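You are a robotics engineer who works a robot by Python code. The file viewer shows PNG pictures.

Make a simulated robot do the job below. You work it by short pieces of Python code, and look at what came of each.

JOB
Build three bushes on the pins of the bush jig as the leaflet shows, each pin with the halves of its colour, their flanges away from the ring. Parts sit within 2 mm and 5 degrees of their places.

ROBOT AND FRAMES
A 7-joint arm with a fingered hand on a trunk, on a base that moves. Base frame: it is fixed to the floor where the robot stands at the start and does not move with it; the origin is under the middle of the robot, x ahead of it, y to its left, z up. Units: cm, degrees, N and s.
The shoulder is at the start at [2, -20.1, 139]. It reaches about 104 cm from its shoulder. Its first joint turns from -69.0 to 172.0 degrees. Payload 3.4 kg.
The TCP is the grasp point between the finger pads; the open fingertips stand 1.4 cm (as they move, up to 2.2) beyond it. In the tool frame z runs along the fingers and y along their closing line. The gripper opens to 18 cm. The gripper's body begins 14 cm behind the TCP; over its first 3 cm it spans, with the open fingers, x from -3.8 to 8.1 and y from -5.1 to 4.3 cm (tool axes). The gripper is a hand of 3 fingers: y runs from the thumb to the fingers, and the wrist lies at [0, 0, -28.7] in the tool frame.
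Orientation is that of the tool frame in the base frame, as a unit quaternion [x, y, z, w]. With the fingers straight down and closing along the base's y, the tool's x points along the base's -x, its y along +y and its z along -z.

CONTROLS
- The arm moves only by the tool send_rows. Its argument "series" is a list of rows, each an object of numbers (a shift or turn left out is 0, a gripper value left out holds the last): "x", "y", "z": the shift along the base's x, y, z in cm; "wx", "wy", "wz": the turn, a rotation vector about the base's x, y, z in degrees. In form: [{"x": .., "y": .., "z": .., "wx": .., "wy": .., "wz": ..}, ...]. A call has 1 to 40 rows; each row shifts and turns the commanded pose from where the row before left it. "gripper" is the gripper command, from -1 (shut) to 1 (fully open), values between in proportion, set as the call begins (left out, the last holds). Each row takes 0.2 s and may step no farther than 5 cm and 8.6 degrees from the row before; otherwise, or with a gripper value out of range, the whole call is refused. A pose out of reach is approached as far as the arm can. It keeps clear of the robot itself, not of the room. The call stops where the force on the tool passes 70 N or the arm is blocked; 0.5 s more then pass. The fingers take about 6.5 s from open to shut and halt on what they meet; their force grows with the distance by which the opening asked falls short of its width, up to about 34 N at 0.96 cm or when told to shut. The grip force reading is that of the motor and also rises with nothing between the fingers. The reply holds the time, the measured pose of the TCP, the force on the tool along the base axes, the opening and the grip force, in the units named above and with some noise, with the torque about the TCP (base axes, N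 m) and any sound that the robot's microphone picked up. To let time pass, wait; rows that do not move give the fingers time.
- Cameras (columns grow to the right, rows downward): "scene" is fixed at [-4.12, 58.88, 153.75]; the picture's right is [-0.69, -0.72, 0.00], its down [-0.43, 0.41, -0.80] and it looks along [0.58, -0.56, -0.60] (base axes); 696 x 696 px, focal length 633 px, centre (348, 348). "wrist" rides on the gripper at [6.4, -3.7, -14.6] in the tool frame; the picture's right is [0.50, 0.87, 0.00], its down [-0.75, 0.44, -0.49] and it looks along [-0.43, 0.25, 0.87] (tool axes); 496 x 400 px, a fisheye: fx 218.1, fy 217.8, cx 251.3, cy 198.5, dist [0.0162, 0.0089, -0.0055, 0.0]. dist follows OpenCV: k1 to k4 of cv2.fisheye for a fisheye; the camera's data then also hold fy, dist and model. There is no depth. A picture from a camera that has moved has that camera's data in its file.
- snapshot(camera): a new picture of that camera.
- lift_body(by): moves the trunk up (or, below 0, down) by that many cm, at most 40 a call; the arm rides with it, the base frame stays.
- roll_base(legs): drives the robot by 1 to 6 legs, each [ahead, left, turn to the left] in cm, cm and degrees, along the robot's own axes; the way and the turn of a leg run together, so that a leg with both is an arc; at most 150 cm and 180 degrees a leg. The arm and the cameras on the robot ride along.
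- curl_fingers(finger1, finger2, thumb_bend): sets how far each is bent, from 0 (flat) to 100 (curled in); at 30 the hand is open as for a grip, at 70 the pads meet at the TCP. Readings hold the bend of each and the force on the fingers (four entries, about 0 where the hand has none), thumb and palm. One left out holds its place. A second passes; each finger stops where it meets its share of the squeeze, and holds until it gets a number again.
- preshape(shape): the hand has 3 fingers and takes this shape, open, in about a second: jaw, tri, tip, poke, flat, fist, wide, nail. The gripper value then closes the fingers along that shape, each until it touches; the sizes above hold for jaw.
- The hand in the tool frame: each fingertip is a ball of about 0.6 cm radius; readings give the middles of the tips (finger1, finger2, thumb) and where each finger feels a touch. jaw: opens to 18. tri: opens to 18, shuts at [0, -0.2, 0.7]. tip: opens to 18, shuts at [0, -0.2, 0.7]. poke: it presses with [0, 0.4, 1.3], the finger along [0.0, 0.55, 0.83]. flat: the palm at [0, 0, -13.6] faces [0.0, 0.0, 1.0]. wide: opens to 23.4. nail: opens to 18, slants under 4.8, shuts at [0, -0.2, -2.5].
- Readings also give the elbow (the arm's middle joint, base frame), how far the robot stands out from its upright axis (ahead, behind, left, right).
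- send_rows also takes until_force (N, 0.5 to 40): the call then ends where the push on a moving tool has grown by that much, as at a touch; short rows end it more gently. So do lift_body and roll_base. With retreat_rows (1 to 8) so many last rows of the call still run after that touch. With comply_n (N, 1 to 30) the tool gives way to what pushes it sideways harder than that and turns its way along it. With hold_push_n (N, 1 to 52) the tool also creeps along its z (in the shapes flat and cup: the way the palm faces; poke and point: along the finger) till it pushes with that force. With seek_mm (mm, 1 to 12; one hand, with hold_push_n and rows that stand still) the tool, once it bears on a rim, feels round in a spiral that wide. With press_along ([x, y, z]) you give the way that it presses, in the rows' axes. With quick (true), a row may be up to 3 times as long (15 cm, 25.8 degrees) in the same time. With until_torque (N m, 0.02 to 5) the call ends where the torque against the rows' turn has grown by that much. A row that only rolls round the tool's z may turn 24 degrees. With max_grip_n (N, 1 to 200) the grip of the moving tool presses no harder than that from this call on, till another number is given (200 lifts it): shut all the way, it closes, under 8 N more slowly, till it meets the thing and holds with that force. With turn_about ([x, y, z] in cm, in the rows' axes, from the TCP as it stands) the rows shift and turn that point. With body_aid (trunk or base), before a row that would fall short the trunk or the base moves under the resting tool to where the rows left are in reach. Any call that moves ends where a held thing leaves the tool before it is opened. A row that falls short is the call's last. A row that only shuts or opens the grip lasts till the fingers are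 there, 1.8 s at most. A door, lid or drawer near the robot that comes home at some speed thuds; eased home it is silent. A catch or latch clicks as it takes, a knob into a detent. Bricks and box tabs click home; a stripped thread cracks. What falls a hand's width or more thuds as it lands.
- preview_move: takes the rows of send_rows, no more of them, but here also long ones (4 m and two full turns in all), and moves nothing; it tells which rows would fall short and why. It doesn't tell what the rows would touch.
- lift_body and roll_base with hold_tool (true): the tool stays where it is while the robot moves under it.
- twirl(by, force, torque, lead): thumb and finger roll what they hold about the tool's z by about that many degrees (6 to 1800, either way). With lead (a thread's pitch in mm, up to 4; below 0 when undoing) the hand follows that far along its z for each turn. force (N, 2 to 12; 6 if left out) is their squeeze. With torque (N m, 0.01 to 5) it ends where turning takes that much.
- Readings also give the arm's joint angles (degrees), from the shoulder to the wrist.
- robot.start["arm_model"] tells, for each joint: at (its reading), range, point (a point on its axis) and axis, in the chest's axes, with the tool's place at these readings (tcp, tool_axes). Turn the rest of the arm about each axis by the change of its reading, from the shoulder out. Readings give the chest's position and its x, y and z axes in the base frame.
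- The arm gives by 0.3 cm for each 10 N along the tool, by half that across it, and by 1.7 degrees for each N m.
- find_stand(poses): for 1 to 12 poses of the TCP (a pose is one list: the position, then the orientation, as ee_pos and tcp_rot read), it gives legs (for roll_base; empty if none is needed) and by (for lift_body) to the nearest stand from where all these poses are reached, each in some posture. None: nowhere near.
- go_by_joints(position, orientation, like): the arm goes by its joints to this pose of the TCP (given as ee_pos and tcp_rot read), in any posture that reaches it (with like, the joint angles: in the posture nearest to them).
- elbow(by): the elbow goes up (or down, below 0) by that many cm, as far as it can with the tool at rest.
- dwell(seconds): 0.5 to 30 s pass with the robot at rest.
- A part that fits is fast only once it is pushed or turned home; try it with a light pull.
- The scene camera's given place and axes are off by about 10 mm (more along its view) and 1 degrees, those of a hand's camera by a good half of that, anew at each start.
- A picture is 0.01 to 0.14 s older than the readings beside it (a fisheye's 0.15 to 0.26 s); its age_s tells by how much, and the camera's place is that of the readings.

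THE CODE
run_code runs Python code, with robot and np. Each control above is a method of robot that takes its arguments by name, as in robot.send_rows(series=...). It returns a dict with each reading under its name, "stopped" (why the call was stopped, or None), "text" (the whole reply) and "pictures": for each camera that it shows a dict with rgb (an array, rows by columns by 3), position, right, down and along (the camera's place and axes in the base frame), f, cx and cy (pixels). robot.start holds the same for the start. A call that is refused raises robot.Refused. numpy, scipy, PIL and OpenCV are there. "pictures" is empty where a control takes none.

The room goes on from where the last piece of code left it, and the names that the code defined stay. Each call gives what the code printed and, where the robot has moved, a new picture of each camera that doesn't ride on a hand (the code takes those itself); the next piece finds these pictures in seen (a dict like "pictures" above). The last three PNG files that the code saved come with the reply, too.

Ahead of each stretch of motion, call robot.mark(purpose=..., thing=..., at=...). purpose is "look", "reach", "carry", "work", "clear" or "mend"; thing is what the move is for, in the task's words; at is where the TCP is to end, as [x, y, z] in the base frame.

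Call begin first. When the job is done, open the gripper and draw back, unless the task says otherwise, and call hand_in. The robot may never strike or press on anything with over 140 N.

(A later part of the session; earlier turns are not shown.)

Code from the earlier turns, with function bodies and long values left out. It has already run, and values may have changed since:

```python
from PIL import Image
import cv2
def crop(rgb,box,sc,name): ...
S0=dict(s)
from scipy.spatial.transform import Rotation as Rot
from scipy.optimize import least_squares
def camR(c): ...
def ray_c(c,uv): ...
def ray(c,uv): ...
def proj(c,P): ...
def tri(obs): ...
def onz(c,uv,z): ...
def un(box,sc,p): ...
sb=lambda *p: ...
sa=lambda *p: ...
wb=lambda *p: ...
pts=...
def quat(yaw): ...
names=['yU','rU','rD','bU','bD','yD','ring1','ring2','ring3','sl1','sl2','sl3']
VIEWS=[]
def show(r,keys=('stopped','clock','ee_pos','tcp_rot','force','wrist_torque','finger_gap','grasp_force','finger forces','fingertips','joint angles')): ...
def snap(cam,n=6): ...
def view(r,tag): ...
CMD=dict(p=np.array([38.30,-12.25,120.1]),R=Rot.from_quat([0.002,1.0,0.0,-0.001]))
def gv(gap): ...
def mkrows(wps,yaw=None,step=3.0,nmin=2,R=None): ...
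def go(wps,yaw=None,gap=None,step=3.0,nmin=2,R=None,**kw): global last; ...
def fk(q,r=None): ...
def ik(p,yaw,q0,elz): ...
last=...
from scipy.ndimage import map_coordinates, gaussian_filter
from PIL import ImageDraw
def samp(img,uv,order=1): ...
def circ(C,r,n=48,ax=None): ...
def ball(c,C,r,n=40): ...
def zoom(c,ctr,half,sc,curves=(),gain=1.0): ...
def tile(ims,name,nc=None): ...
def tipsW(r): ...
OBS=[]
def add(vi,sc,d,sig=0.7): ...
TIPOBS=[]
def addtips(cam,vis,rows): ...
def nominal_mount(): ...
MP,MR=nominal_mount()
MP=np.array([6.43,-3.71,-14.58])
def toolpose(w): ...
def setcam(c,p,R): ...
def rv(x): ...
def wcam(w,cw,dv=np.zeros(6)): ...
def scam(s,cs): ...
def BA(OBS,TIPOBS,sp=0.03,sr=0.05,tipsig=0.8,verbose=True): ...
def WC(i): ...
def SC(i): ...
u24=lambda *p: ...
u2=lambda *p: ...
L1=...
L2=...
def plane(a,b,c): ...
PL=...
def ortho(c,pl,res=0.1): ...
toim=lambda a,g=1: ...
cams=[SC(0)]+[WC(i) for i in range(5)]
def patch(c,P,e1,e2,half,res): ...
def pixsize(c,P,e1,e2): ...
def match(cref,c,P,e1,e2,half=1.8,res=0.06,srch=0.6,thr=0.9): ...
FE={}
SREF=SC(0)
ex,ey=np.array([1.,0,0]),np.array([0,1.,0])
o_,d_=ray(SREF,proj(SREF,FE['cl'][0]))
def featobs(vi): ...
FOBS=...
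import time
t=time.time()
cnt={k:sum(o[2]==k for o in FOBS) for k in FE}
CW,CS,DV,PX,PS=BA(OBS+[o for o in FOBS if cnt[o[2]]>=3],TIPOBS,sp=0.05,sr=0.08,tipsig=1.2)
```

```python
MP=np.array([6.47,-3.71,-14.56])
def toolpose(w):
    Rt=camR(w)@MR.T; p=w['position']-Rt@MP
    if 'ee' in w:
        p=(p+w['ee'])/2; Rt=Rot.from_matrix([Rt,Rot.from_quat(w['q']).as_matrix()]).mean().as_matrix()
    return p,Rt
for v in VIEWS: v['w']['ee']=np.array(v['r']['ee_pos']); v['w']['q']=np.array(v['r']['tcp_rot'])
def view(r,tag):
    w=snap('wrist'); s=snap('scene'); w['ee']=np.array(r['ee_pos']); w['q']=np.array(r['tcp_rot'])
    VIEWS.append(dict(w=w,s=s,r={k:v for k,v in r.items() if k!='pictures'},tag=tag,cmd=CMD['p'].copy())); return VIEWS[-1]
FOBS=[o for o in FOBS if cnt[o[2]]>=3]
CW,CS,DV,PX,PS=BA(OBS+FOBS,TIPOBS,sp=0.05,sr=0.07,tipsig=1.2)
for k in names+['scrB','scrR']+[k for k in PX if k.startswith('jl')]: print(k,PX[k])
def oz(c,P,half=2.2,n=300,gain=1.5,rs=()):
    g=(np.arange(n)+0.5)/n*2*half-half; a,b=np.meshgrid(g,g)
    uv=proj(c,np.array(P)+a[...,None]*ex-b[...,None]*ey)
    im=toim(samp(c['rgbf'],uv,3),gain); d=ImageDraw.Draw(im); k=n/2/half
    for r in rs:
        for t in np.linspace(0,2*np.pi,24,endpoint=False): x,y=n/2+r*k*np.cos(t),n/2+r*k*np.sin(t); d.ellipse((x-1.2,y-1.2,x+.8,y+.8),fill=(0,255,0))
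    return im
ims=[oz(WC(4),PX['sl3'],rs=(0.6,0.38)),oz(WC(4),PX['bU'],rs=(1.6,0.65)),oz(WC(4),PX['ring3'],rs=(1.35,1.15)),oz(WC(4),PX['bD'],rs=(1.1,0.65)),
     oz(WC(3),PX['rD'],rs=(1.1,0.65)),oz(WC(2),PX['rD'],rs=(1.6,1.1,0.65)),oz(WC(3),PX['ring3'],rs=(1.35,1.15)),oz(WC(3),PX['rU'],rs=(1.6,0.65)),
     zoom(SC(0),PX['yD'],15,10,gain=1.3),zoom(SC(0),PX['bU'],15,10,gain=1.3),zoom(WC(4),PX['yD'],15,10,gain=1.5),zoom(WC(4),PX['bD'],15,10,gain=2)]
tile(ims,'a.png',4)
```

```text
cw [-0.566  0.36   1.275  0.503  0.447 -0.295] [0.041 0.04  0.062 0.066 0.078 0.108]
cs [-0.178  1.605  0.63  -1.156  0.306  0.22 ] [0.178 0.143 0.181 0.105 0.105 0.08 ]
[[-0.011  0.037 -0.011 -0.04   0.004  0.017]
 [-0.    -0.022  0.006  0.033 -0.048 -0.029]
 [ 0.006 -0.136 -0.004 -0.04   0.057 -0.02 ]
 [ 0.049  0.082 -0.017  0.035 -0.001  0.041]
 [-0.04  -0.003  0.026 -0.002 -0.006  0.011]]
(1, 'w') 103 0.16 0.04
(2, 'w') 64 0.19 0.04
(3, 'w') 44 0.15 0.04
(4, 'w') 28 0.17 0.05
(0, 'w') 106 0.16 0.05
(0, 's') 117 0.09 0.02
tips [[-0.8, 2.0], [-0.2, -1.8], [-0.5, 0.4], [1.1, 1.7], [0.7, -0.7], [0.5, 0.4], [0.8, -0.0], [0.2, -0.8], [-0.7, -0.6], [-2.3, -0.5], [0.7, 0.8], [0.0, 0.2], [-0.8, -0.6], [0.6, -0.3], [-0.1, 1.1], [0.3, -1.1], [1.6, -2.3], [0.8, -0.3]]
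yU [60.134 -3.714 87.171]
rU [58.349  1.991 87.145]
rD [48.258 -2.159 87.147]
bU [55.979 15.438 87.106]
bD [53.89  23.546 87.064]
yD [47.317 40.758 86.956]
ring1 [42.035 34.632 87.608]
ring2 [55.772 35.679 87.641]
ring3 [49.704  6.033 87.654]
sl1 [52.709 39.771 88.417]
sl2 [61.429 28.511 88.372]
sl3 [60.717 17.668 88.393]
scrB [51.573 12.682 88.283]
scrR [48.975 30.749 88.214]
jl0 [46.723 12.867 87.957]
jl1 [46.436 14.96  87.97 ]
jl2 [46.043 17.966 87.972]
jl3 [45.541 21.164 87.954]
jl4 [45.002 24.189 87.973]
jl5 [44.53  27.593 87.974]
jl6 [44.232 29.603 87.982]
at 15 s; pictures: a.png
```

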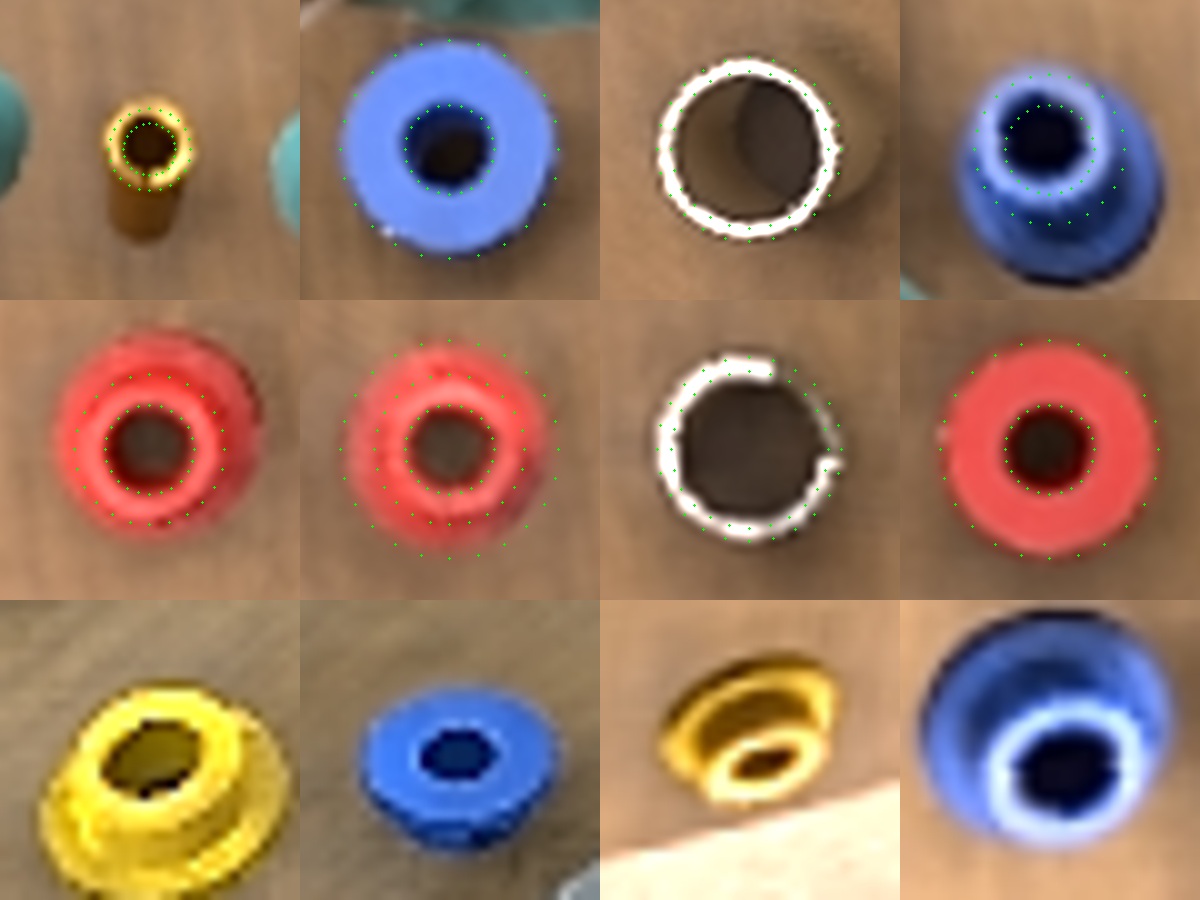

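```python
def rays(c,U,V):
    if c.get('model')=='fisheye':
        x=(U-c['cx'])/c['f']; y=(V-c['cy'])/c['fy']; td=np.maximum(np.hypot(x,y),1e-9); t=td.copy(); k=c['dist']
        for i in range(8): t=td/(1+k[0]*t**2+k[1]*t**4+k[2]*t**6)
        d=np.stack([np.sin(t)*x/td,np.sin(t)*y/td,np.cos(t)],-1)
    else:
        d=np.stack([(U-c['cx'])/c['f'],(V-c['cy'])/c['f'],np.ones_like(U)],-1); d/=np.linalg.norm(d,axis=-1,keepdims=True)
    return d@camR(c).T
def cast(o,D,segs):
    # seg: (base point, tilt(2), r0, r1, rin, z0, z1)
    best=np.full(D.shape[:2],1e9); ID=np.zeros(D.shape[:2],int); PH=np.zeros(D.shape[:2])
    for n,(B,tl,r0,r1,ri,z0,z1) in enumerate(segs):
        oo=o-np.array(B); d=D
        if tl is not None:
            Rm=rv([-tl[1],tl[0],0]); oo=oo@Rm; d=D@Rm
        dx,dy,dz=d[...,0],d[...,1],d[...,2]
        def put(t,ok,i):
            m=ok&(t<best); best[m]=t[m]; ID[m]=4*n+i; PH[m]=np.arctan2(oo[1]+t[m]*dy[m],oo[0]+t[m]*dx[m])
        t=(z1-oo[2])/dz; rr=np.hypot(oo[0]+t*dx,oo[1]+t*dy); put(t,(rr<=r1)&(rr>=ri),1); hole=rr<ri
        k=(r1-r0)/(z1-z0); ro=r0+k*(oo[2]-z0)
        a=dx*dx+dy*dy-(k*dz)**2; b=oo[0]*dx+oo[1]*dy-ro*k*dz; c_=oo[0]**2+oo[1]**2-ro**2; ds=b*b-a*c_; a=np.where(np.abs(a)<1e-12,1e-12,a)
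        t=(-b-np.sqrt(np.maximum(ds,0)))/a; z=oo[2]+t*dz; put(t,(ds>0)&(z>=z0)&(z<=z1),2)
        if ri>0:
            a=dx*dx+dy*dy+1e-12; b=oo[0]*dx+oo[1]*dy; c_=oo[0]**2+oo[1]**2-ri**2; ds=b*b-a*c_
            t=(-b+np.sqrt(np.maximum(ds,0)))/a; z=oo[2]+t*dz; put(t,hole&(z>=z0),3); put((z0-oo[2])/dz+5,hole&(z<z0),4)
    return ID,PH
from scipy.ndimage import binary_dilation
def fingermask(I):
    return (I[...,1]>I[...,0]*1.12+3)&(I[...,2]<I[...,1]*1.12)
class ROI:
    def __init__(s,c,segs,margin=3,ss=4,excl=None):
        s.c=c; s.ss=ss; Pp=np.vstack([circ(np.array(B)+[0,0,z],max(r0,r1),16) for B,tl,r0,r1,ri,z0,z1 in segs for z in (z0,z1)]); uv=proj(c,Pp)
        H,Wd=c['rgbf'].shape[:2]
        x0,y0=np.maximum(np.floor(uv.min(0)).astype(int)-margin-2,0); x1,y1=np.minimum(np.ceil(uv.max(0)).astype(int)+margin+3,[Wd,H])
        s.ok=(x1-x0>6) and (y1-y0>6)
        if not s.ok: return
        s.I=c['rgbf'][y0:y1,x0:x1]; s.h,s.w=s.I.shape[:2]
        U,V=np.meshgrid(x0-0.5+(np.arange(s.w*ss)+0.5)/ss,y0-0.5+(np.arange(s.h*ss)+0.5)/ss)
        rs=np.random.RandomState(0); U=U+(rs.rand(*U.shape)-.5)/ss; V=V+(rs.rand(*U.shape)-.5)/ss
        s.D=rays(c,U,V); s.U=(U-U.mean())/s.w; s.V=(V-V.mean())/s.h
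        ID,_=cast(c['position'],s.D,segs); m=(ID>0).reshape(s.h,ss,s.w,ss).any((1,3))
        fm=fingermask(s.I)
        if c.get('model')!='fisheye': fm=(s.I[...,1]>s.I[...,0]*1.3+3)&(s.I[...,2]<s.I[...,1]*1.12)
        s.m=binary_dilation(m,iterations=margin)&~binary_dilation(fm,iterations=2 if c.get('model')=='fisheye' else 1)
        if excl is not None:
            E,_=cast(c['position'],s.D,excl); s.m&=~binary_dilation((E>0).reshape(s.h,ss,s.w,ss).any((1,3)),iterations=1)
        s.ok=s.m.sum()>30; s.sig=0.55 if c.get('model')=='fisheye' else 0.2
    def res(s,segs,img=False,nh=2):
        ID,PH=cast(s.c['position'],s.D,segs); bg=(ID==0).astype(np.float32); Bs=[bg,bg*s.U,bg*s.V,bg*s.U*s.U,bg*s.V*s.V,bg*s.U*s.V]
        Hs=[f(PH*j) for j in range(1,nh+1) for f in (np.cos,np.sin)]; lam=[1e-4]*6
        for i in np.unique(ID):
            if i==0: continue
            m=(ID==i).astype(np.float32); Bs.append(m); lam.append(1e-3)
            hs=Hs if i%4==2 else (Hs[:2] if i%4 else [])
            Bs+=[m*h for h in hs]; lam+=[0.05]*len(hs)
        Bm=np.stack([cv2.GaussianBlur(b.astype(np.float32),(0,0),s.sig*s.ss).reshape(s.h,s.ss,s.w,s.ss).mean((1,3)) for b in Bs],-1)
        X=Bm[s.m].astype(float); Y=s.I[s.m]; mu=Y.mean(0); co=np.linalg.solve(X.T@X+np.diag(lam),X.T@(Y-mu))
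        if img: return (Bm@co+mu)*(0.6+0.4*s.m[...,None])
        return (X@co+mu-Y).ravel()
def fit(model,x0,cams,steps=None,prior=None,iters=8,margin=3,excl=None,rounds=2):
    x=np.array(x0,float); x00=x.copy(); steps=np.full(len(x),0.03) if steps is None else np.array(steps); pr=np.full(len(x),1.0) if prior is None else np.array(prior)
    for rd in range(rounds):
        rois=[ROI(c,model(x),margin,excl=excl) for c in cams]; rois=[r for r in rois if r.ok]
        F=lambda x: np.concatenate([r.res(model(x)) for r in rois])
        for it in range(iters):
            rs=[r.res(model(x)) for r in rois]; e=np.concatenate(rs); sg=np.concatenate([np.full(len(a),max(a.std(),2)) for a in rs])
            w=1/sg/np.sqrt(1+(e/sg/2.5)**2)/3
            J=np.stack([(F(x+d)-F(x-d))/(2*d.sum()) for d in np.diag(steps)],1)*w[:,None]
            Hh=J.T@J+np.diag(1/pr**2); dx=-np.linalg.solve(Hh,J.T@(e*w)+(x-x00)/pr**2); x+=np.clip(1.2*dx,-4*steps,4*steps)
            if (np.abs(dx)<0.08*steps).all(): break
    ims=[]
    for r in rois:
        a=np.vstack([r.I,r.res(model(x),True)]); k=max(1,int(200/max(r.w,r.h))); ims.append(toim(a,1.5).resize((a.shape[1]*k,a.shape[0]*k),Image.BICUBIC))
    return x,np.sqrt(np.diag(np.linalg.inv(Hh))),ims
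ZT=85.95
t=time.time(); IM=[]
x,sd,ims=fit(lambda x:[((x[0],x[1],0),None,x[2],x[2],x[3],x[4],x[5])],[*PX['sl3'][:2],0.6,0.4,ZT,88.4],[SC(0),WC(2),WC(3),WC(4)]); print('sl3',x,sd); IM+=ims
x,sd,ims=fit(lambda x:[((x[0],x[1],0),None,x[2],x[2],x[3],x[4],x[5])],[*PX['sl1'][:2],0.6,0.4,ZT,88.4],[SC(0),WC(2),WC(3),WC(4)]); print('sl1',x,sd); IM+=ims
for k,cs in (('yD',[SC(0),WC(2),WC(3),WC(4)]),('rD',[SC(0),WC(1),WC(2),WC(3)])):
    x,sd,ims=fit(lambda x:[((x[0],x[1],0),None,x[2],x[2],x[4],x[5],x[6]),((x[0],x[1],0),None,x[3],x[3],x[4],x[6],x[7])],[*PX[k][:2],1.55,1.07,0.65,ZT,ZT+.35,87.15],cs); print(k,x,sd); IM+=ims
tile(IM,'a.png',8); print(time.time()-t)
```

```text
sl3 [60.697 17.73   0.6    0.434 85.936 88.452] [0.006 0.005 0.008 0.007 0.029 0.008]
sl1 [52.645 39.792  0.564  0.455 85.9   88.507] [0.008 0.008 0.009 0.01  0.034 0.008]
yD [47.194 40.824  1.538  1.076  0.615 86.062 86.283 87.145] [0.005 0.006 0.011 0.007 0.007 0.03  0.013 0.006]
rD [48.246 -2.135  1.497  1.004  0.647 85.99  86.262 87.198] [0.004 0.005 0.009 0.007 0.005 0.022 0.019 0.011]
13.981594562530518
at 15 s; pictures: a.png
```

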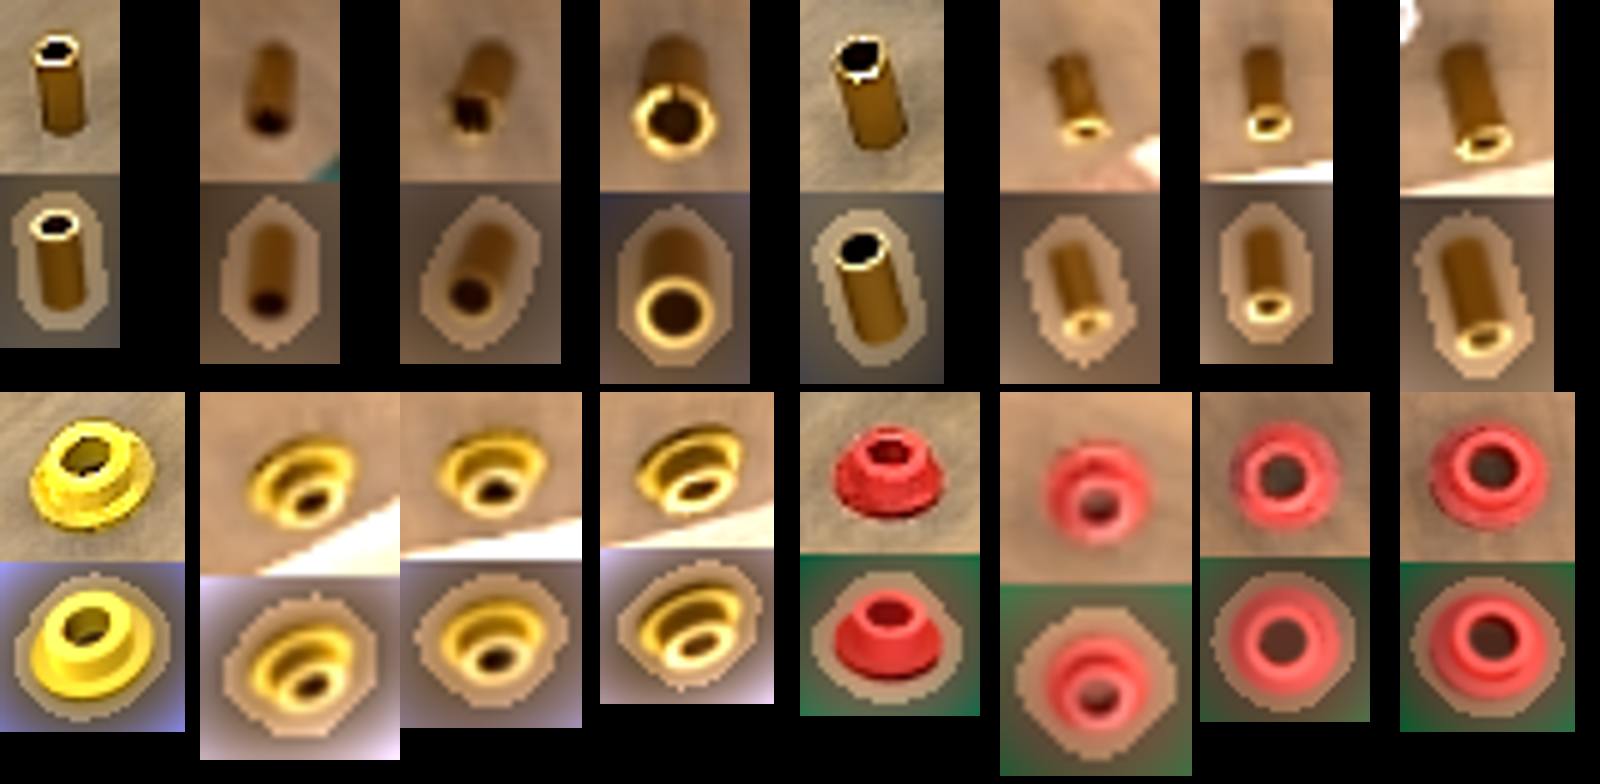

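```python
ZT=85.97; ZJ=87.97
def mSl(B,tl=None): return [(B,tl,0.585,0.585,0.43,0,2.5)]
def mD(B,tl=None): return [(B,tl,1.52,1.52,0.63,0,0.3),(B,tl,1.05,1.05,0.63,0.3,1.2)]
def mU(B,tl=None): return [(B,tl,1.05,1.05,0.63,0,0.9),(B,tl,1.52,1.52,0.63,0.9,1.2)]
def mR(B,tl=None): return [(B,tl,1.3,1.3,1.13,0,1.8)]
MOD={k:(mSl if k.startswith('sl') else mR if k.startswith('ring') else mD if k.endswith('D') else mU) for k in names}
POS={};IM=[]
for k in names:
    cs=[SC(0),WC(2),WC(3),WC(4)]
    if k=='ring2': cs=[SC(0),WC(2),WC(4)]
    x,sd,ims=fit(lambda x:MOD[k](x),[*PX[k][:2],ZT],cs,margin=2,rounds=1); POS[k]=x; print(k,x,sd)
x,sd,ims=fit(lambda x:[((x[0],x[1],0),None,x[2],x[2],x[3],x[4],x[5])],[*POS['ring3'][:2],1.3,1.13,ZT,87.75],[SC(0),WC(2),WC(3),WC(4)]); print('ring',x,sd); IM+=ims
PIN={}
for k,p in dict(b=(49.4,15.1),y=(48.4,21.55),r=(47.45,27.95)).items():
    cs=[SC(0),SC(4),WC(2),WC(3)]+([WC(4)] if k!='y' else [WC(1)])
    x,sd,ims=fit(lambda x:[((x[0],x[1],0),None,x[2],x[2],0,ZJ,x[4]),((x[0],x[1],0),None,x[2],x[3],0,x[4],x[5])],[*p,0.37,0.2,90.8,91.3],cs,margin=2,prior=[1,1,.1,.05,.2,.5]); print(k,x,sd); IM+=ims; PIN[k]=x[:2]
tile(IM,'a.png',7)
print(PIN['y']-PIN['b'],PIN['r']-PIN['y'],(PX['scrR']-PX['scrB']),(PX['scrR']+PX['scrB'])/2)
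```

```text
yU [60.151 -3.692 85.998] [0.007 0.006 0.014]
rU [58.343  2.004 85.949] [0.003 0.003 0.008]
rD [48.246 -2.139 85.986] [0.005 0.006 0.01 ]
bU [55.957 15.478 85.935] [0.003 0.003 0.007]
bD [53.818 23.67  85.962] [0.004 0.005 0.006]
yD [47.195 40.822 85.958] [0.005 0.006 0.005]
ring1 [41.986 34.648 85.906] [0.008 0.007 0.009]
ring2 [55.747 35.739 85.894] [0.007 0.01  0.009]
ring3 [49.689  6.053 85.901] [0.005 0.003 0.01 ]
sl1 [52.627 39.802 86.002] [0.008 0.009 0.008]
sl2 [61.34  28.554 85.983] [0.012 0.007 0.011]
sl3 [60.697 17.72  85.946] [0.006 0.006 0.01 ]
ring [49.706  6.055  1.229  1.154 85.956 87.739] [0.004 0.003 0.006 0.005 0.077 0.007]
b [49.485 15.146  0.398  0.207 90.352 91.385] [0.012 0.01  0.012 0.006 0.043 0.02 ]
y [48.525 21.473  0.431  0.238 90.426 91.394] [0.013 0.012 0.013 0.012 0.044 0.021]
r [47.55  27.932  0.447  0.199 90.013 91.29 ] [0.01  0.01  0.02  0.01  0.057 0.013]
[-0.96   6.326] [-0.975  6.46 ] [-2.598 18.068 -0.069] [50.274 21.716 88.249]
at 15 s; pictures: a.png
```

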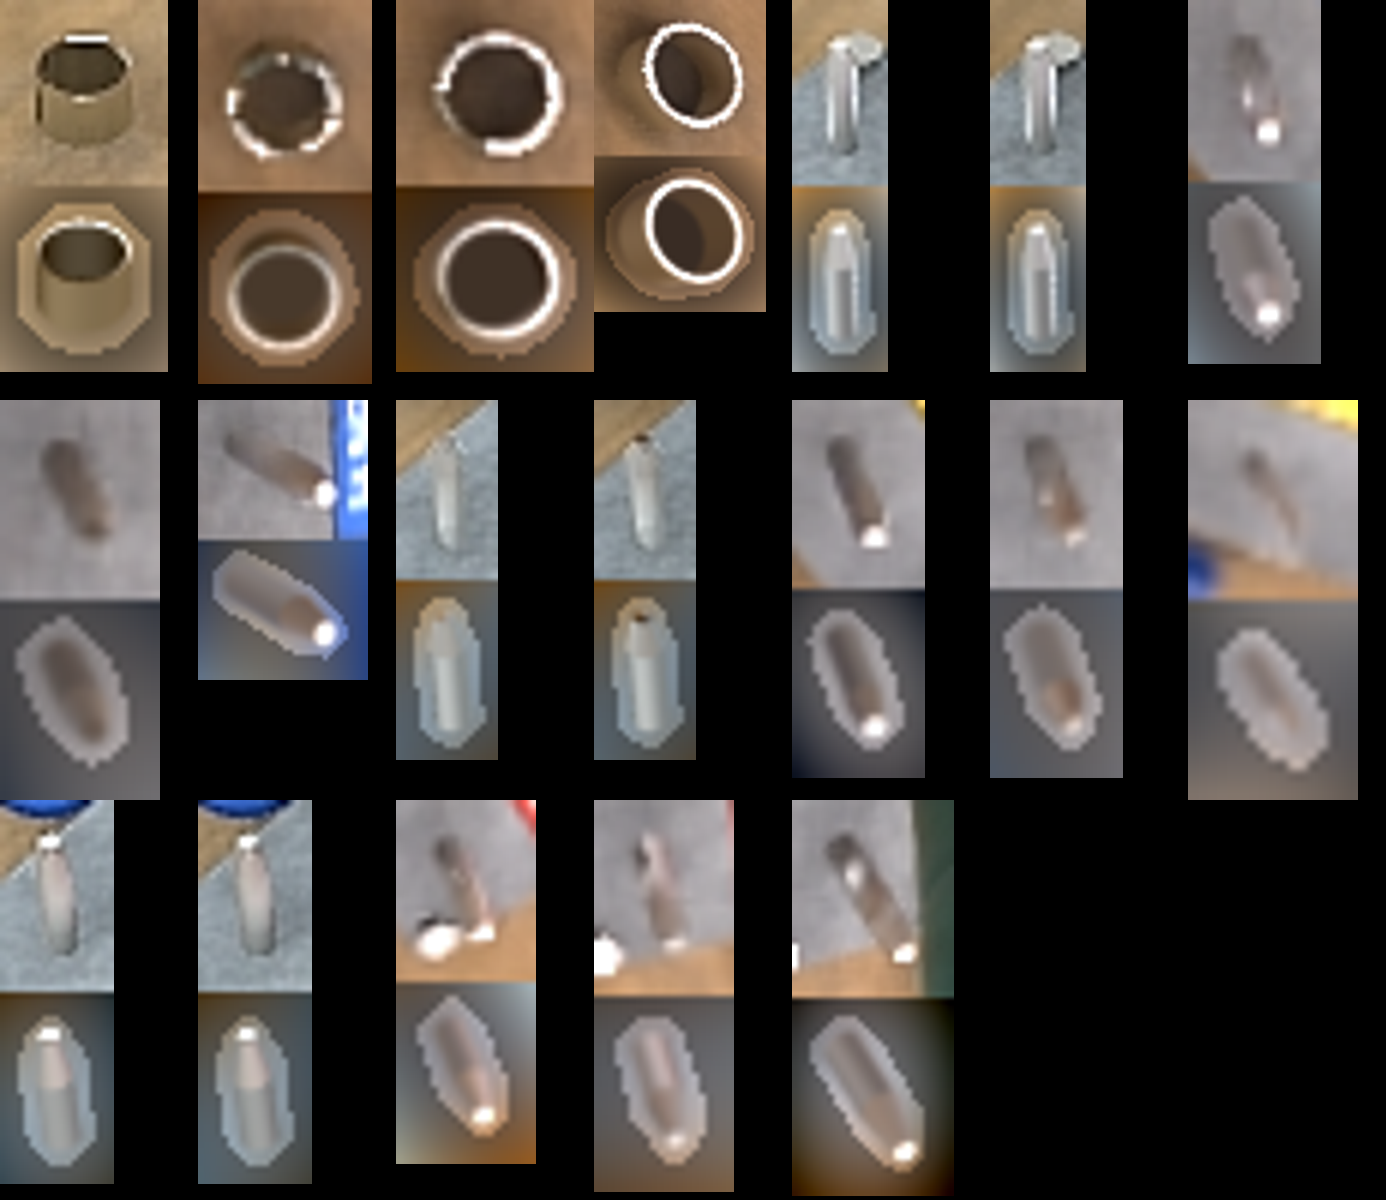

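```python
PIN['y']=np.array([48.52,21.52]); PIN['r']=np.array([47.55,27.91]); PIN['b']=np.array([49.485,15.14]); ZP=91.37; ZT=85.96
def mR(B,tl=None): return [(B,tl,1.27,1.27,1.12,0,1.76)]
for k in names:
    if k.startswith('ring'): MOD[k]=mR
c=WC(4); print(c['tp'],c['tR'],CMD['p'])
def fingerpts(c,prof):
    out=[]
    for az in (30,150,270):
        e=np.array([np.cos(np.radians(az)),np.sin(np.radians(az)),0])
        out+=[c['tp']+c['tR']@(e*r+[0,0,z]) for r,z in prof]
    return np.array(out)
T=c['tp']+np.array(VIEWS[4]['r']['fingertips'])@c['tR'].T
grid=fingerpts(c,[(r,z) for r in range(0,8) for z in range(-7,2)])
zoom(SC(4),c['tp']+[0,0,1],50,10,[np.vstack([ball(SC(4),t,0.6) for t in T]),grid[72:144]],1.2).save('a.png')
zoom(c,c['tp'],50,10,[np.vstack([ball(c,t,0.6) for t in T])],1.4).save('b.png')
for p,off in ((u24(767,394),0.8),(u24(922,466),0.95)):
    o,d=ray(c,p); o=c['tR'].T@(o-c['tp']); d=c['tR'].T@d; n=np.array([0.5,-0.866,0]); X=o+d*(off-o@n)/(d@n); print(X@[0.866,0.5,0],X[2])
```

```text
[60.608 16.478 94.6  ] [[-0.587 -0.809 -0.006]
 [-0.809  0.587  0.004]
 [ 0.001  0.008 -1.   ]] [60.6 16.5 94.5]
4.75709857280275 -2.7075956452194294
5.917848928749905 -7.449540634583475
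at 15 s; pictures: a.png, b.png
```

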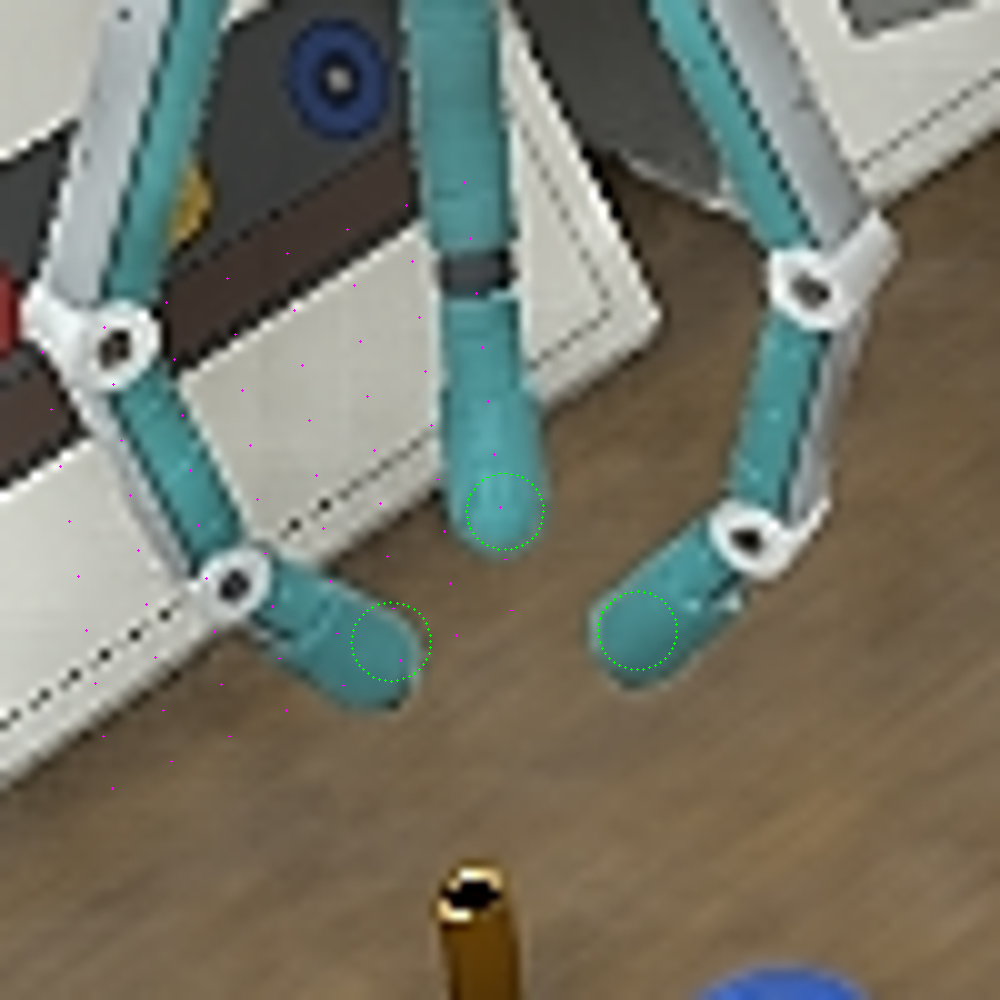

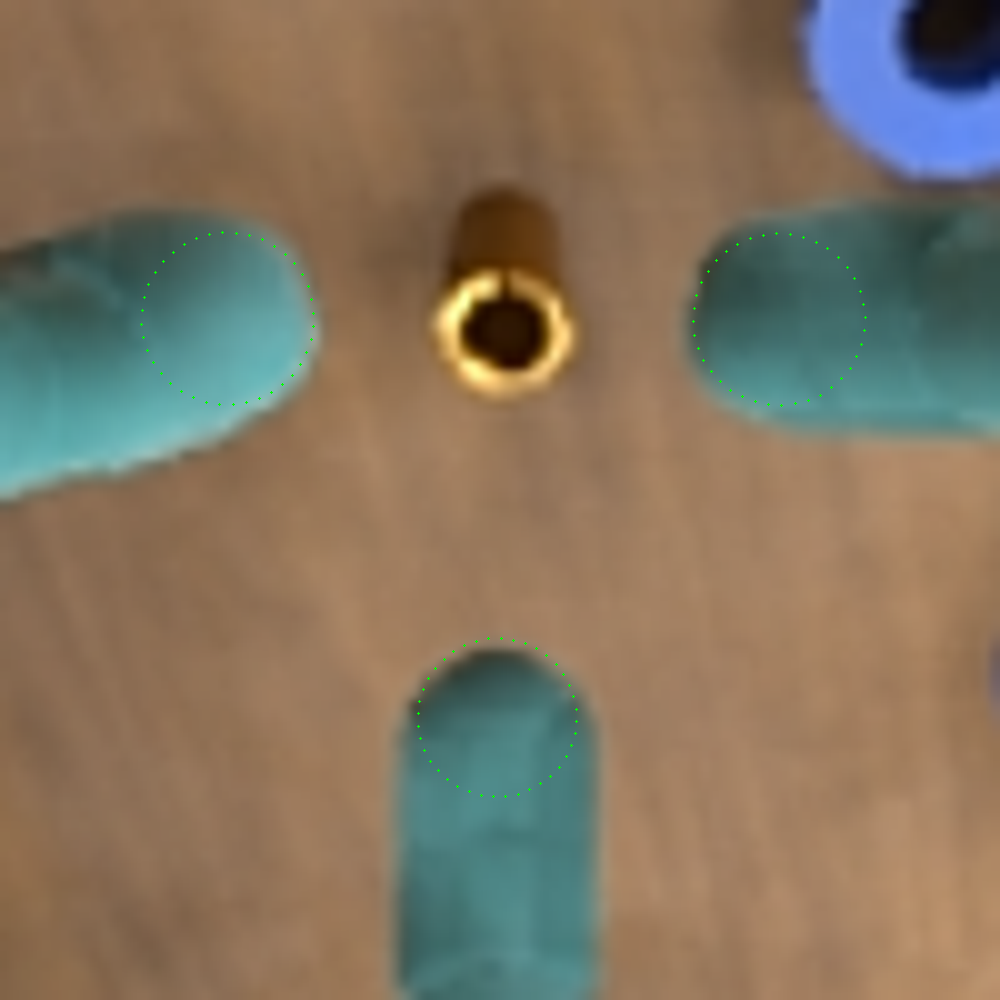

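```python
AZ=[30,150,270]
def hub(c,f,r,z,w):
    a=np.radians(AZ[f]); return c['tp']+c['tR']@np.array([r*np.cos(a)-w*np.sin(a),r*np.sin(a)+w*np.cos(a),z])
HL=[];ims=[]
for vi,(rm,zm,rd,zd) in ((4,(5.9,-7.4,4.75,-2.6)),(3,(7.4,-8.0,7.6,-3.2)),(2,(7.4,-8.0,7.6,-3.2))):
    c=WC(vi)
    for cam,f,j,sg in (('s',0,0,1),('s',0,1,1),('s',1,0,-1),('s',1,1,-1),('w',0,0,-1),('w',0,1,-1),('w',2,0,1)):
        cc=c if cam=='w' else SC(vi); P=hub(c,f,(rm,rd)[j],(zm,zd)[j],sg*(0.95,0.8)[j]); h,sc=(10,10) if cam=='s' else (25,4)
        ims.append(zoom(cc,P,h,sc,gain=1.0 if cam=='s' else 1.4)); HL.append((vi,cam,f,j,sg,np.round(proj(cc,P))-h,sc))
tile(ims,'a.png',7)
for tp in ([t for t in TIPOBS if t[0]==4 and t[1]=='w'],[t for t in TIPOBS if t[0]==4 or t[1]=='s']):
    o=BA(OBS+FOBS,tp,sp=0.05,sr=0.07,tipsig=1.2,verbose=False); print(o[0],o[3]['sl3'])
```

```text
[-0.497  0.299  1.156  0.48   0.407 -0.265] [60.741 17.604 88.488]
[-0.53   0.315  1.241  0.481  0.43  -0.292] [60.737 17.631 88.417]
at 15 s; pictures: a.png
```

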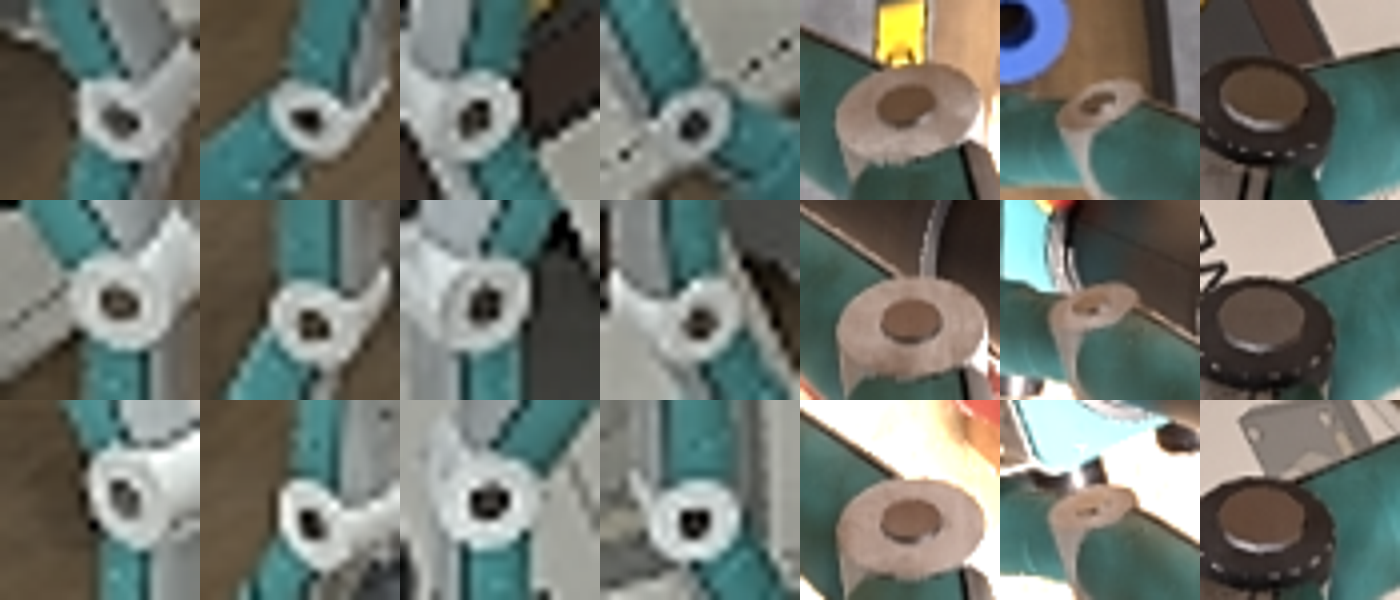

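```python
hp=[(120,122),(308,119),(475,117),(694,125),(906,104),(1099,102),(1261,95),(120,302),(313,326),(485,306),(700,323),(912,319),(1097,303),(1260,315),(124,498),(311,524),(489,502),(693,522),(912,519),(1097,503),(1260,515)]
HO=[(h,h[5]+(np.array(p)-[200*(i%7),200*(i//7)])/h[6]-0.5) for i,(h,p) in enumerate(zip(HL,hp))]
def f(x):
    e=[]
    for (vi,cam,fi,j,sg,_,_),uv in HO:
        c=dict(WC(vi)); cc=WC(vi) if cam=='w' else SC(vi); c['tp']=c['tp']+c['tR']@x[:3]; c['tR']=c['tR']@rv(x[13:16]); k=5+(0 if vi==4 else 4)+2*j
        e.append((proj(cc,hub(c,fi,x[k],x[k+1],sg*x[3+j]))-uv)/(0.3 if cam=='s' else 1.0))
    return np.r_[np.concatenate(e),x[13:16]/0.2]
s=least_squares(f,[0,0,0,1,.85,5.9,-7.4,4.75,-2.6,7.4,-8,7.6,-3.2,0,0,0]); print(s.x,np.sqrt(np.diag(np.linalg.inv(s.jac.T@s.jac)))[:3]); print(s.fun.round(1))
```

```text
[  -0.71     1.408 -174.767    0.788    0.667    6.19   167.558    4.798  172.598    7.629  166.718    7.693  171.912    0.504    0.218    0.112] [   491.909   1136.929 129220.331]
[ 1.  -1.9  1.7 -0.5 -0.6 -0.4  0.7 -0.5  1.3 -1.7 -1.3 -1.   3.   0.2 -1.3 -0.9 -0.2 -1.1 -2.1 -1.2 -2.  -1.2  1.3 -1.  -1.7 -0.9  2.3  0.3 -1.2
 -0.1  0.1  0.6 -1.8 -0.  -0.4  0.1  1.3 -1.  -1.7 -0.9  2.3  0.3  2.5  1.1  0.6]
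at 15 s; pictures: none, as the robot has not moved
```

```python
s=least_squares(lambda x:np.r_[f(x),x[2]*1000],[0,0,0,1,.85,5.9,-7.4,4.75,-2.6,7.4,-8,7.6,-3.2,0,0,0]); print(s.x,np.sqrt(np.diag(np.linalg.inv(s.jac.T@s.jac)))[:3]); print(s.fun.round(1))
print(WC(4)['tR']@s.x[:3])
```

```text
[-0.044 -0.13   0.     0.788  0.667  6.19  -7.218  4.798 -2.177  7.629 -8.058  7.693 -2.863  0.504  0.218  0.112] [0.017 0.024 0.001]
[ 1.  -1.9  1.7 -0.5 -0.6 -0.4  0.7 -0.5  1.3 -1.7 -1.3 -1.   3.   0.2 -1.3 -0.9 -0.2 -1.1 -2.1 -1.2 -2.  -1.2  1.3 -1.  -1.7 -0.9  2.3  0.3 -1.2
 -0.1  0.1  0.6 -1.8 -0.  -0.4  0.1  1.3 -1.  -1.7 -0.9  2.3  0.3  2.5  1.1  0.6  0. ]
[ 0.132 -0.041 -0.001]
at 15 s; pictures: none, as the robot has not moved
```

```python
SREF=SC(0); FE={k:(PX[k],)+FE[k][1:] for k in FE if k in PX}
DV=list(DV)
def localize(vi,verbose=True):
    while len(DV)<=vi: DV.append(np.zeros(6))
    w=VIEWS[vi]['w']
    for it in range(2):
        O=featobs(vi)
        if len(O)<3: print('few features',len(O)); return
        X=np.array([PX[o[2]] for o in O]); uv=np.array([o[3] for o in O])
        s=least_squares(lambda d:np.r_[((proj(wcam(w,CW,d),X)-uv)/0.15).ravel(),d[:3]/0.08,d[3:]/0.08],DV[vi],loss='soft_l1'); DV[vi]=s.x
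    sd=np.sqrt(np.diag(np.linalg.inv(s.jac.T@s.jac))); c=WC(vi)
    if verbose: print('loc n',len(O),'jig',sum(o[2].startswith('jl') for o in O),'med',np.median(np.abs(s.fun[:-6]*.15)).round(2),'dv',s.x,'sd',sd[:3],'| tp',c['tp'],'tp-cmd',c['tp']-CMD['p'],'z',c['tR'][:2,2])
def look(tag):
    global cw_,cs_,BIAS
    view(last,tag); vi=len(VIEWS)-1; localize(vi); cw_,cs_=WC(vi),SC(vi); BIAS=cw_['tp']-CMD['p']; return vi
RB=Rot.from_rotvec(np.cross(WC(4)['tR'][:,2],[0,0,-1]))
def RY(yaw): return RB*Rot.from_quat(quat(yaw))
BIAS=WC(4)['tp']-CMD['p']
def goT(wps,yaw=None,**kw): return go([np.array(w,float)-BIAS for w in wps],R=None if yaw is None else RY(yaw),**kw)
def tipsT(): return cw_['tp']+np.array(last['fingertips'])@cw_['tR'].T
def tipctr():
    T=tipsT(); Aa=2*(T[1:,:2]-T[0,:2]); b=(T[1:,:2]**2).sum(1)-(T[0,:2]**2).sum(); c=np.linalg.solve(Aa,b); return np.r_[c,T[:,2].mean()],round(float(np.linalg.norm(T[0,:2]-c)),2)
def pair(P,curves=(),name='a.png',extra=()):
    tile([zoom(cw_,P,42,7,curves,1.4),zoom(cs_,P,29,10,curves,1.3)],name)
    if extra: tile(list(extra),'b.png')
p=POS['sl3']
r=goT([[p[0],p[1],91.5],[p[0],p[1],88.4]],yaw=54,gap=2.2,step=1.5); show(r)
look('at_sl3'); print(tipctr())
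x,sd,ims=fit(mSl,p,[cw_,cs_],margin=2,rounds=1); print(x,sd)
pair(cw_['tp'])
```

```text
stopped=None; clock=17.2; ee_pos=[60.79, 17.69, 88.35]; tcp_rot=[-0.455, 0.89, -0.002, 0.0]; force=[-0.1, -0.6, -0.3]; wrist_torque=[0.01, 0.04, -0.02]; finger_gap=2.19; grasp_force=0.2; finger forces=[0.0, 0.0, 0.0, 0.0, 0.0, 0.0]; fingertips=[[1.5, 0.92, 0.71], [-1.53, 0.95, 0.66], [-0.02, -1.64, 0.64]]; joint angles=[81.0, 21.5, -109.7, 72.1, -91.7, 65.7, 88.4]
loc n 9 jig 4 med 0.06 dv [-0.002  0.107 -0.068  0.001  0.043 -0.006] sd [0.023 0.012 0.019] | tp [60.715 17.851 88.253] tp-cmd [ 0.026  0.108 -0.046] z [ 0.    -0.002]
(array([60.653, 17.923, 87.583]), 1.73)
[60.706 17.75  85.959] [0.005 0.005 0.008]
at 17 s; pictures: scene, a.png
```

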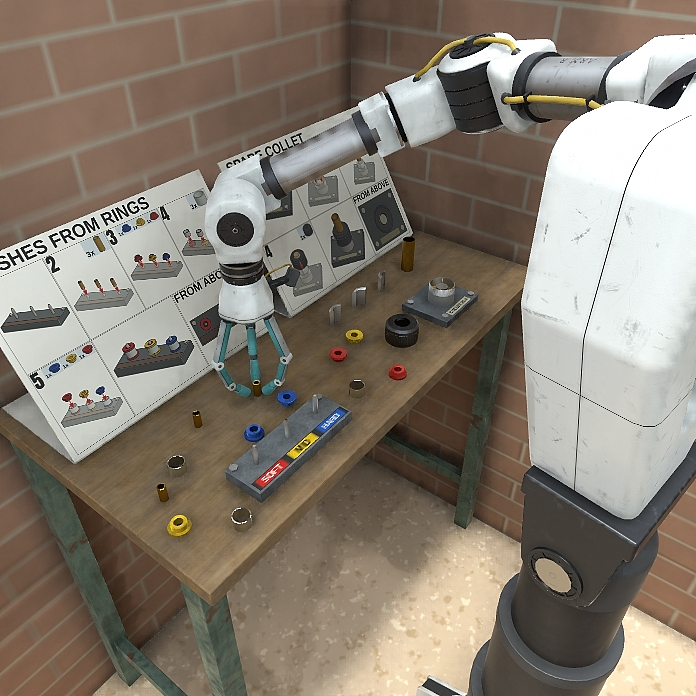

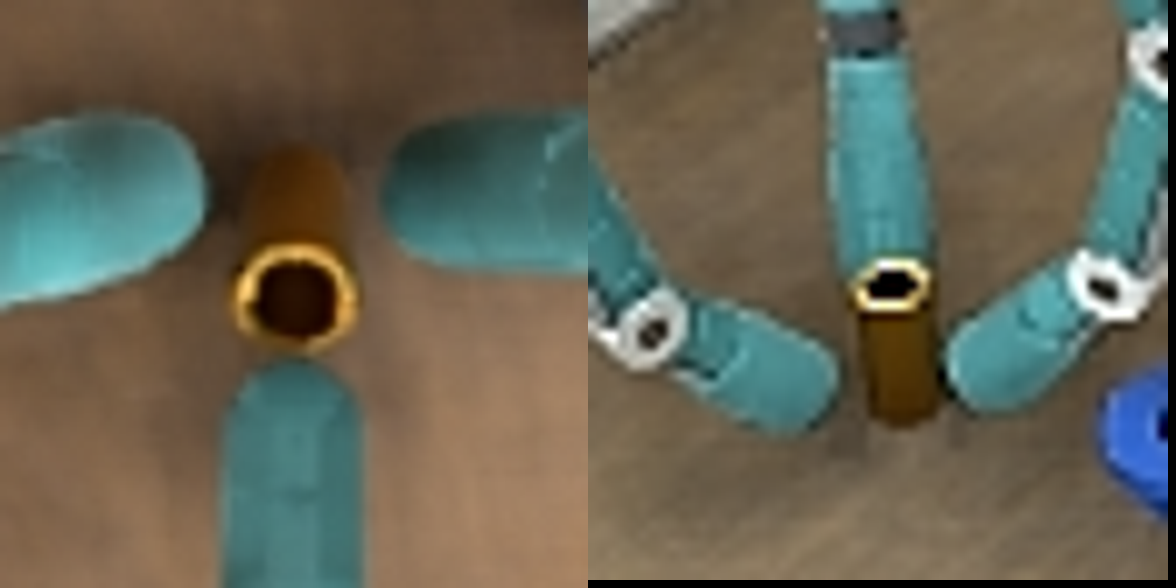

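```python
def nudge(d,**kw): return go([CMD['p']+np.array(d,float)],nmin=1,**kw)
def grip(n=7):
    global last
    last=robot.send_rows(series=[{}],gripper=-1,max_grip_n=n); return last
nudge([0.02,-0.14,0.1])
r=grip(7); show(r)
look('grip_sl3'); print(tipctr())
x,sd,ims=fit(lambda x:mSl(x[:3],x[3:]),[*p,0,0],[cw_,cs_],steps=[.03]*3+[1,1],prior=[1,1,.1,5,5],margin=2,rounds=1); print(x,sd)
pair(cw_['tp'],extra=ims)
```

```text
stopped=None; clock=18.9; ee_pos=[60.72, 17.57, 88.48]; tcp_rot=[-0.455, 0.89, -0.001, 0.0]; force=[-0.4, -0.7, 0.5]; wrist_torque=[0.0, 0.0, 0.0]; finger_gap=0.91; grasp_force=6.4; finger forces=[6.2, 6.1, 0.0, 0.1, 6.7, 0.0]; fingertips=[[0.87, 0.57, 0.75], [-0.91, 0.58, 0.77], [0.03, -0.81, 0.7]]; joint angles=[81.2, 21.6, -109.9, 72.3, -91.5, 65.6, 88.3]
loc n 9 jig 3 med 0.06 dv [ 0.062  0.087 -0.135 -0.014  0.11   0.032] sd [0.024 0.01  0.014] | tp [60.751 17.722 88.384] tp-cmd [ 0.042  0.119 -0.016] z [-0.001 -0.001]
(array([60.627, 17.838, 87.644]), 0.98)
[60.648 17.786 85.98  -0.565  2.595] [0.027 0.038 0.023 0.725 0.843]
at 19 s; pictures: scene, a.png, b.png
```

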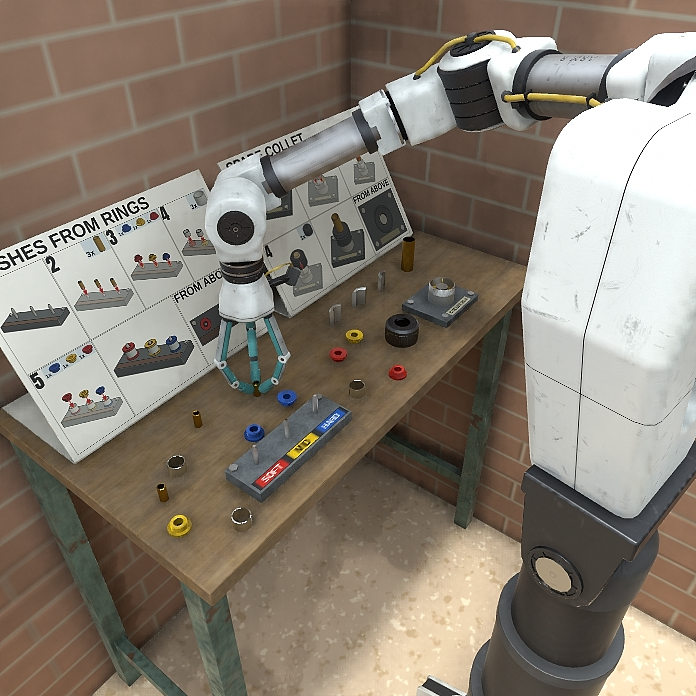

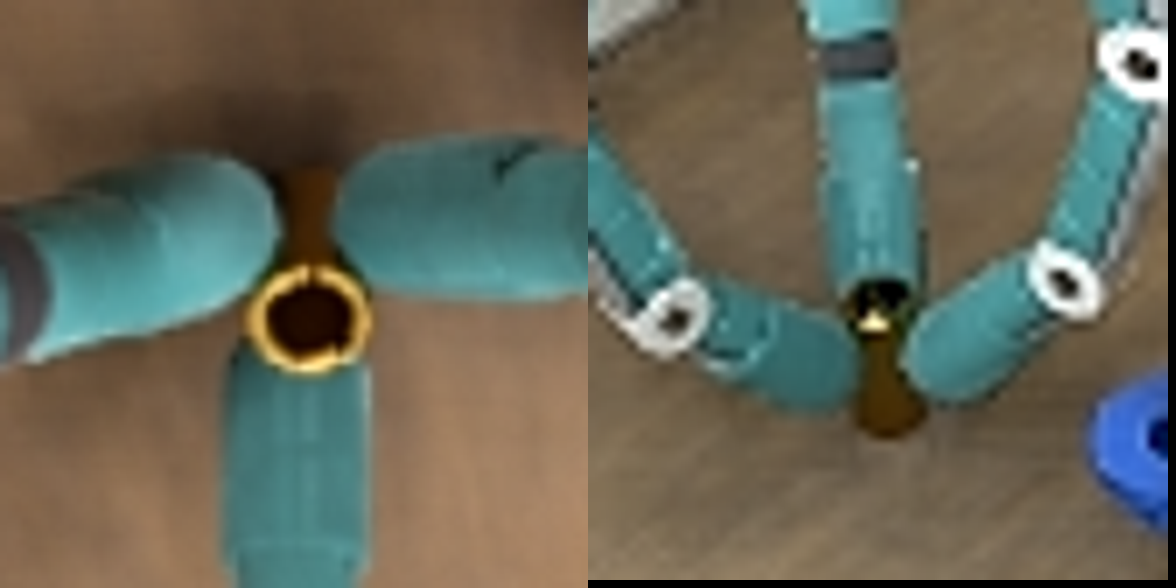

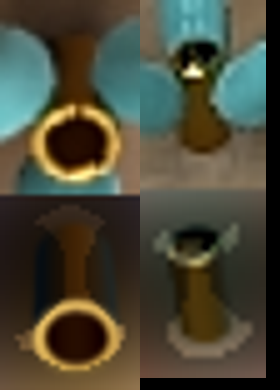

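```python
def mP(k): return [((*PIN[k],0),None,0.39,0.39,0,ZJ,90.4),((*PIN[k],0),None,0.39,0.21,0,90.4,ZP)]
off=x[:3]-cw_['tp']; print(off)
T=np.r_[PIN['b'],ZP+0.45]-off; h=cw_['tp']
robot.mark(purpose='carry',thing='sleeve onto the blue pin',at=[float(T[0]),float(T[1]),90.4])
r=goT([[h[0],h[1],95.2],[T[0],T[1],95.6],T],step=2.2); show(r)
look('sl3_over'); print(tipctr())
B=cw_['tp']+off
x,sd,ims=fit(lambda x:mSl(x[:3],x[3:5])+mP('b'),[*B,0,2],[cw_,cs_],steps=[.03]*3+[1,1],prior=[1,1,.05,5,5],margin=2,rounds=1); print(B,x,sd)
pair(B,[circ([*PIN['b'],ZP],.2,10),circ([*PIN['b'],ZJ],.39,12),np.vstack([circ(x[:3],.585,16)])],extra=ims)
```

```text
[-0.103  0.064 -2.404]
stopped=None; clock=22.0; ee_pos=[49.41, 15.05, 94.3]; tcp_rot=[-0.455, 0.89, -0.001, 0.0]; force=[-0.1, 0.0, 0.0]; wrist_torque=[0.02, -0.03, 0.01]; finger_gap=0.71; grasp_force=6.7; finger forces=[6.3, 6.2, 0.0, 0.1, 6.0, 0.0]; fingertips=[[0.87, 0.57, 0.75], [-0.91, 0.58, 0.77], [0.03, -0.81, 0.7]]; joint angles=[88.2, 32.9, -111.6, 101.1, -96.6, 68.4, 105.6]
loc n 11 jig 5 med 0.06 dv [ 0.025 -0.069 -0.002  0.003  0.041 -0.048] sd [0.016 0.018 0.022] | tp [49.419 14.95  94.33 ] tp-cmd [-0.127 -0.007  0.09 ] z [ 0.    -0.001]
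(array([49.297, 15.066, 93.59 ]), 0.98)
[49.317 15.014 91.926] [49.388 15.087 91.908 -2.395  1.52 ] [0.023 0.017 0.013 0.616 0.412]
at 22 s; pictures: scene, a.png, b.png
```

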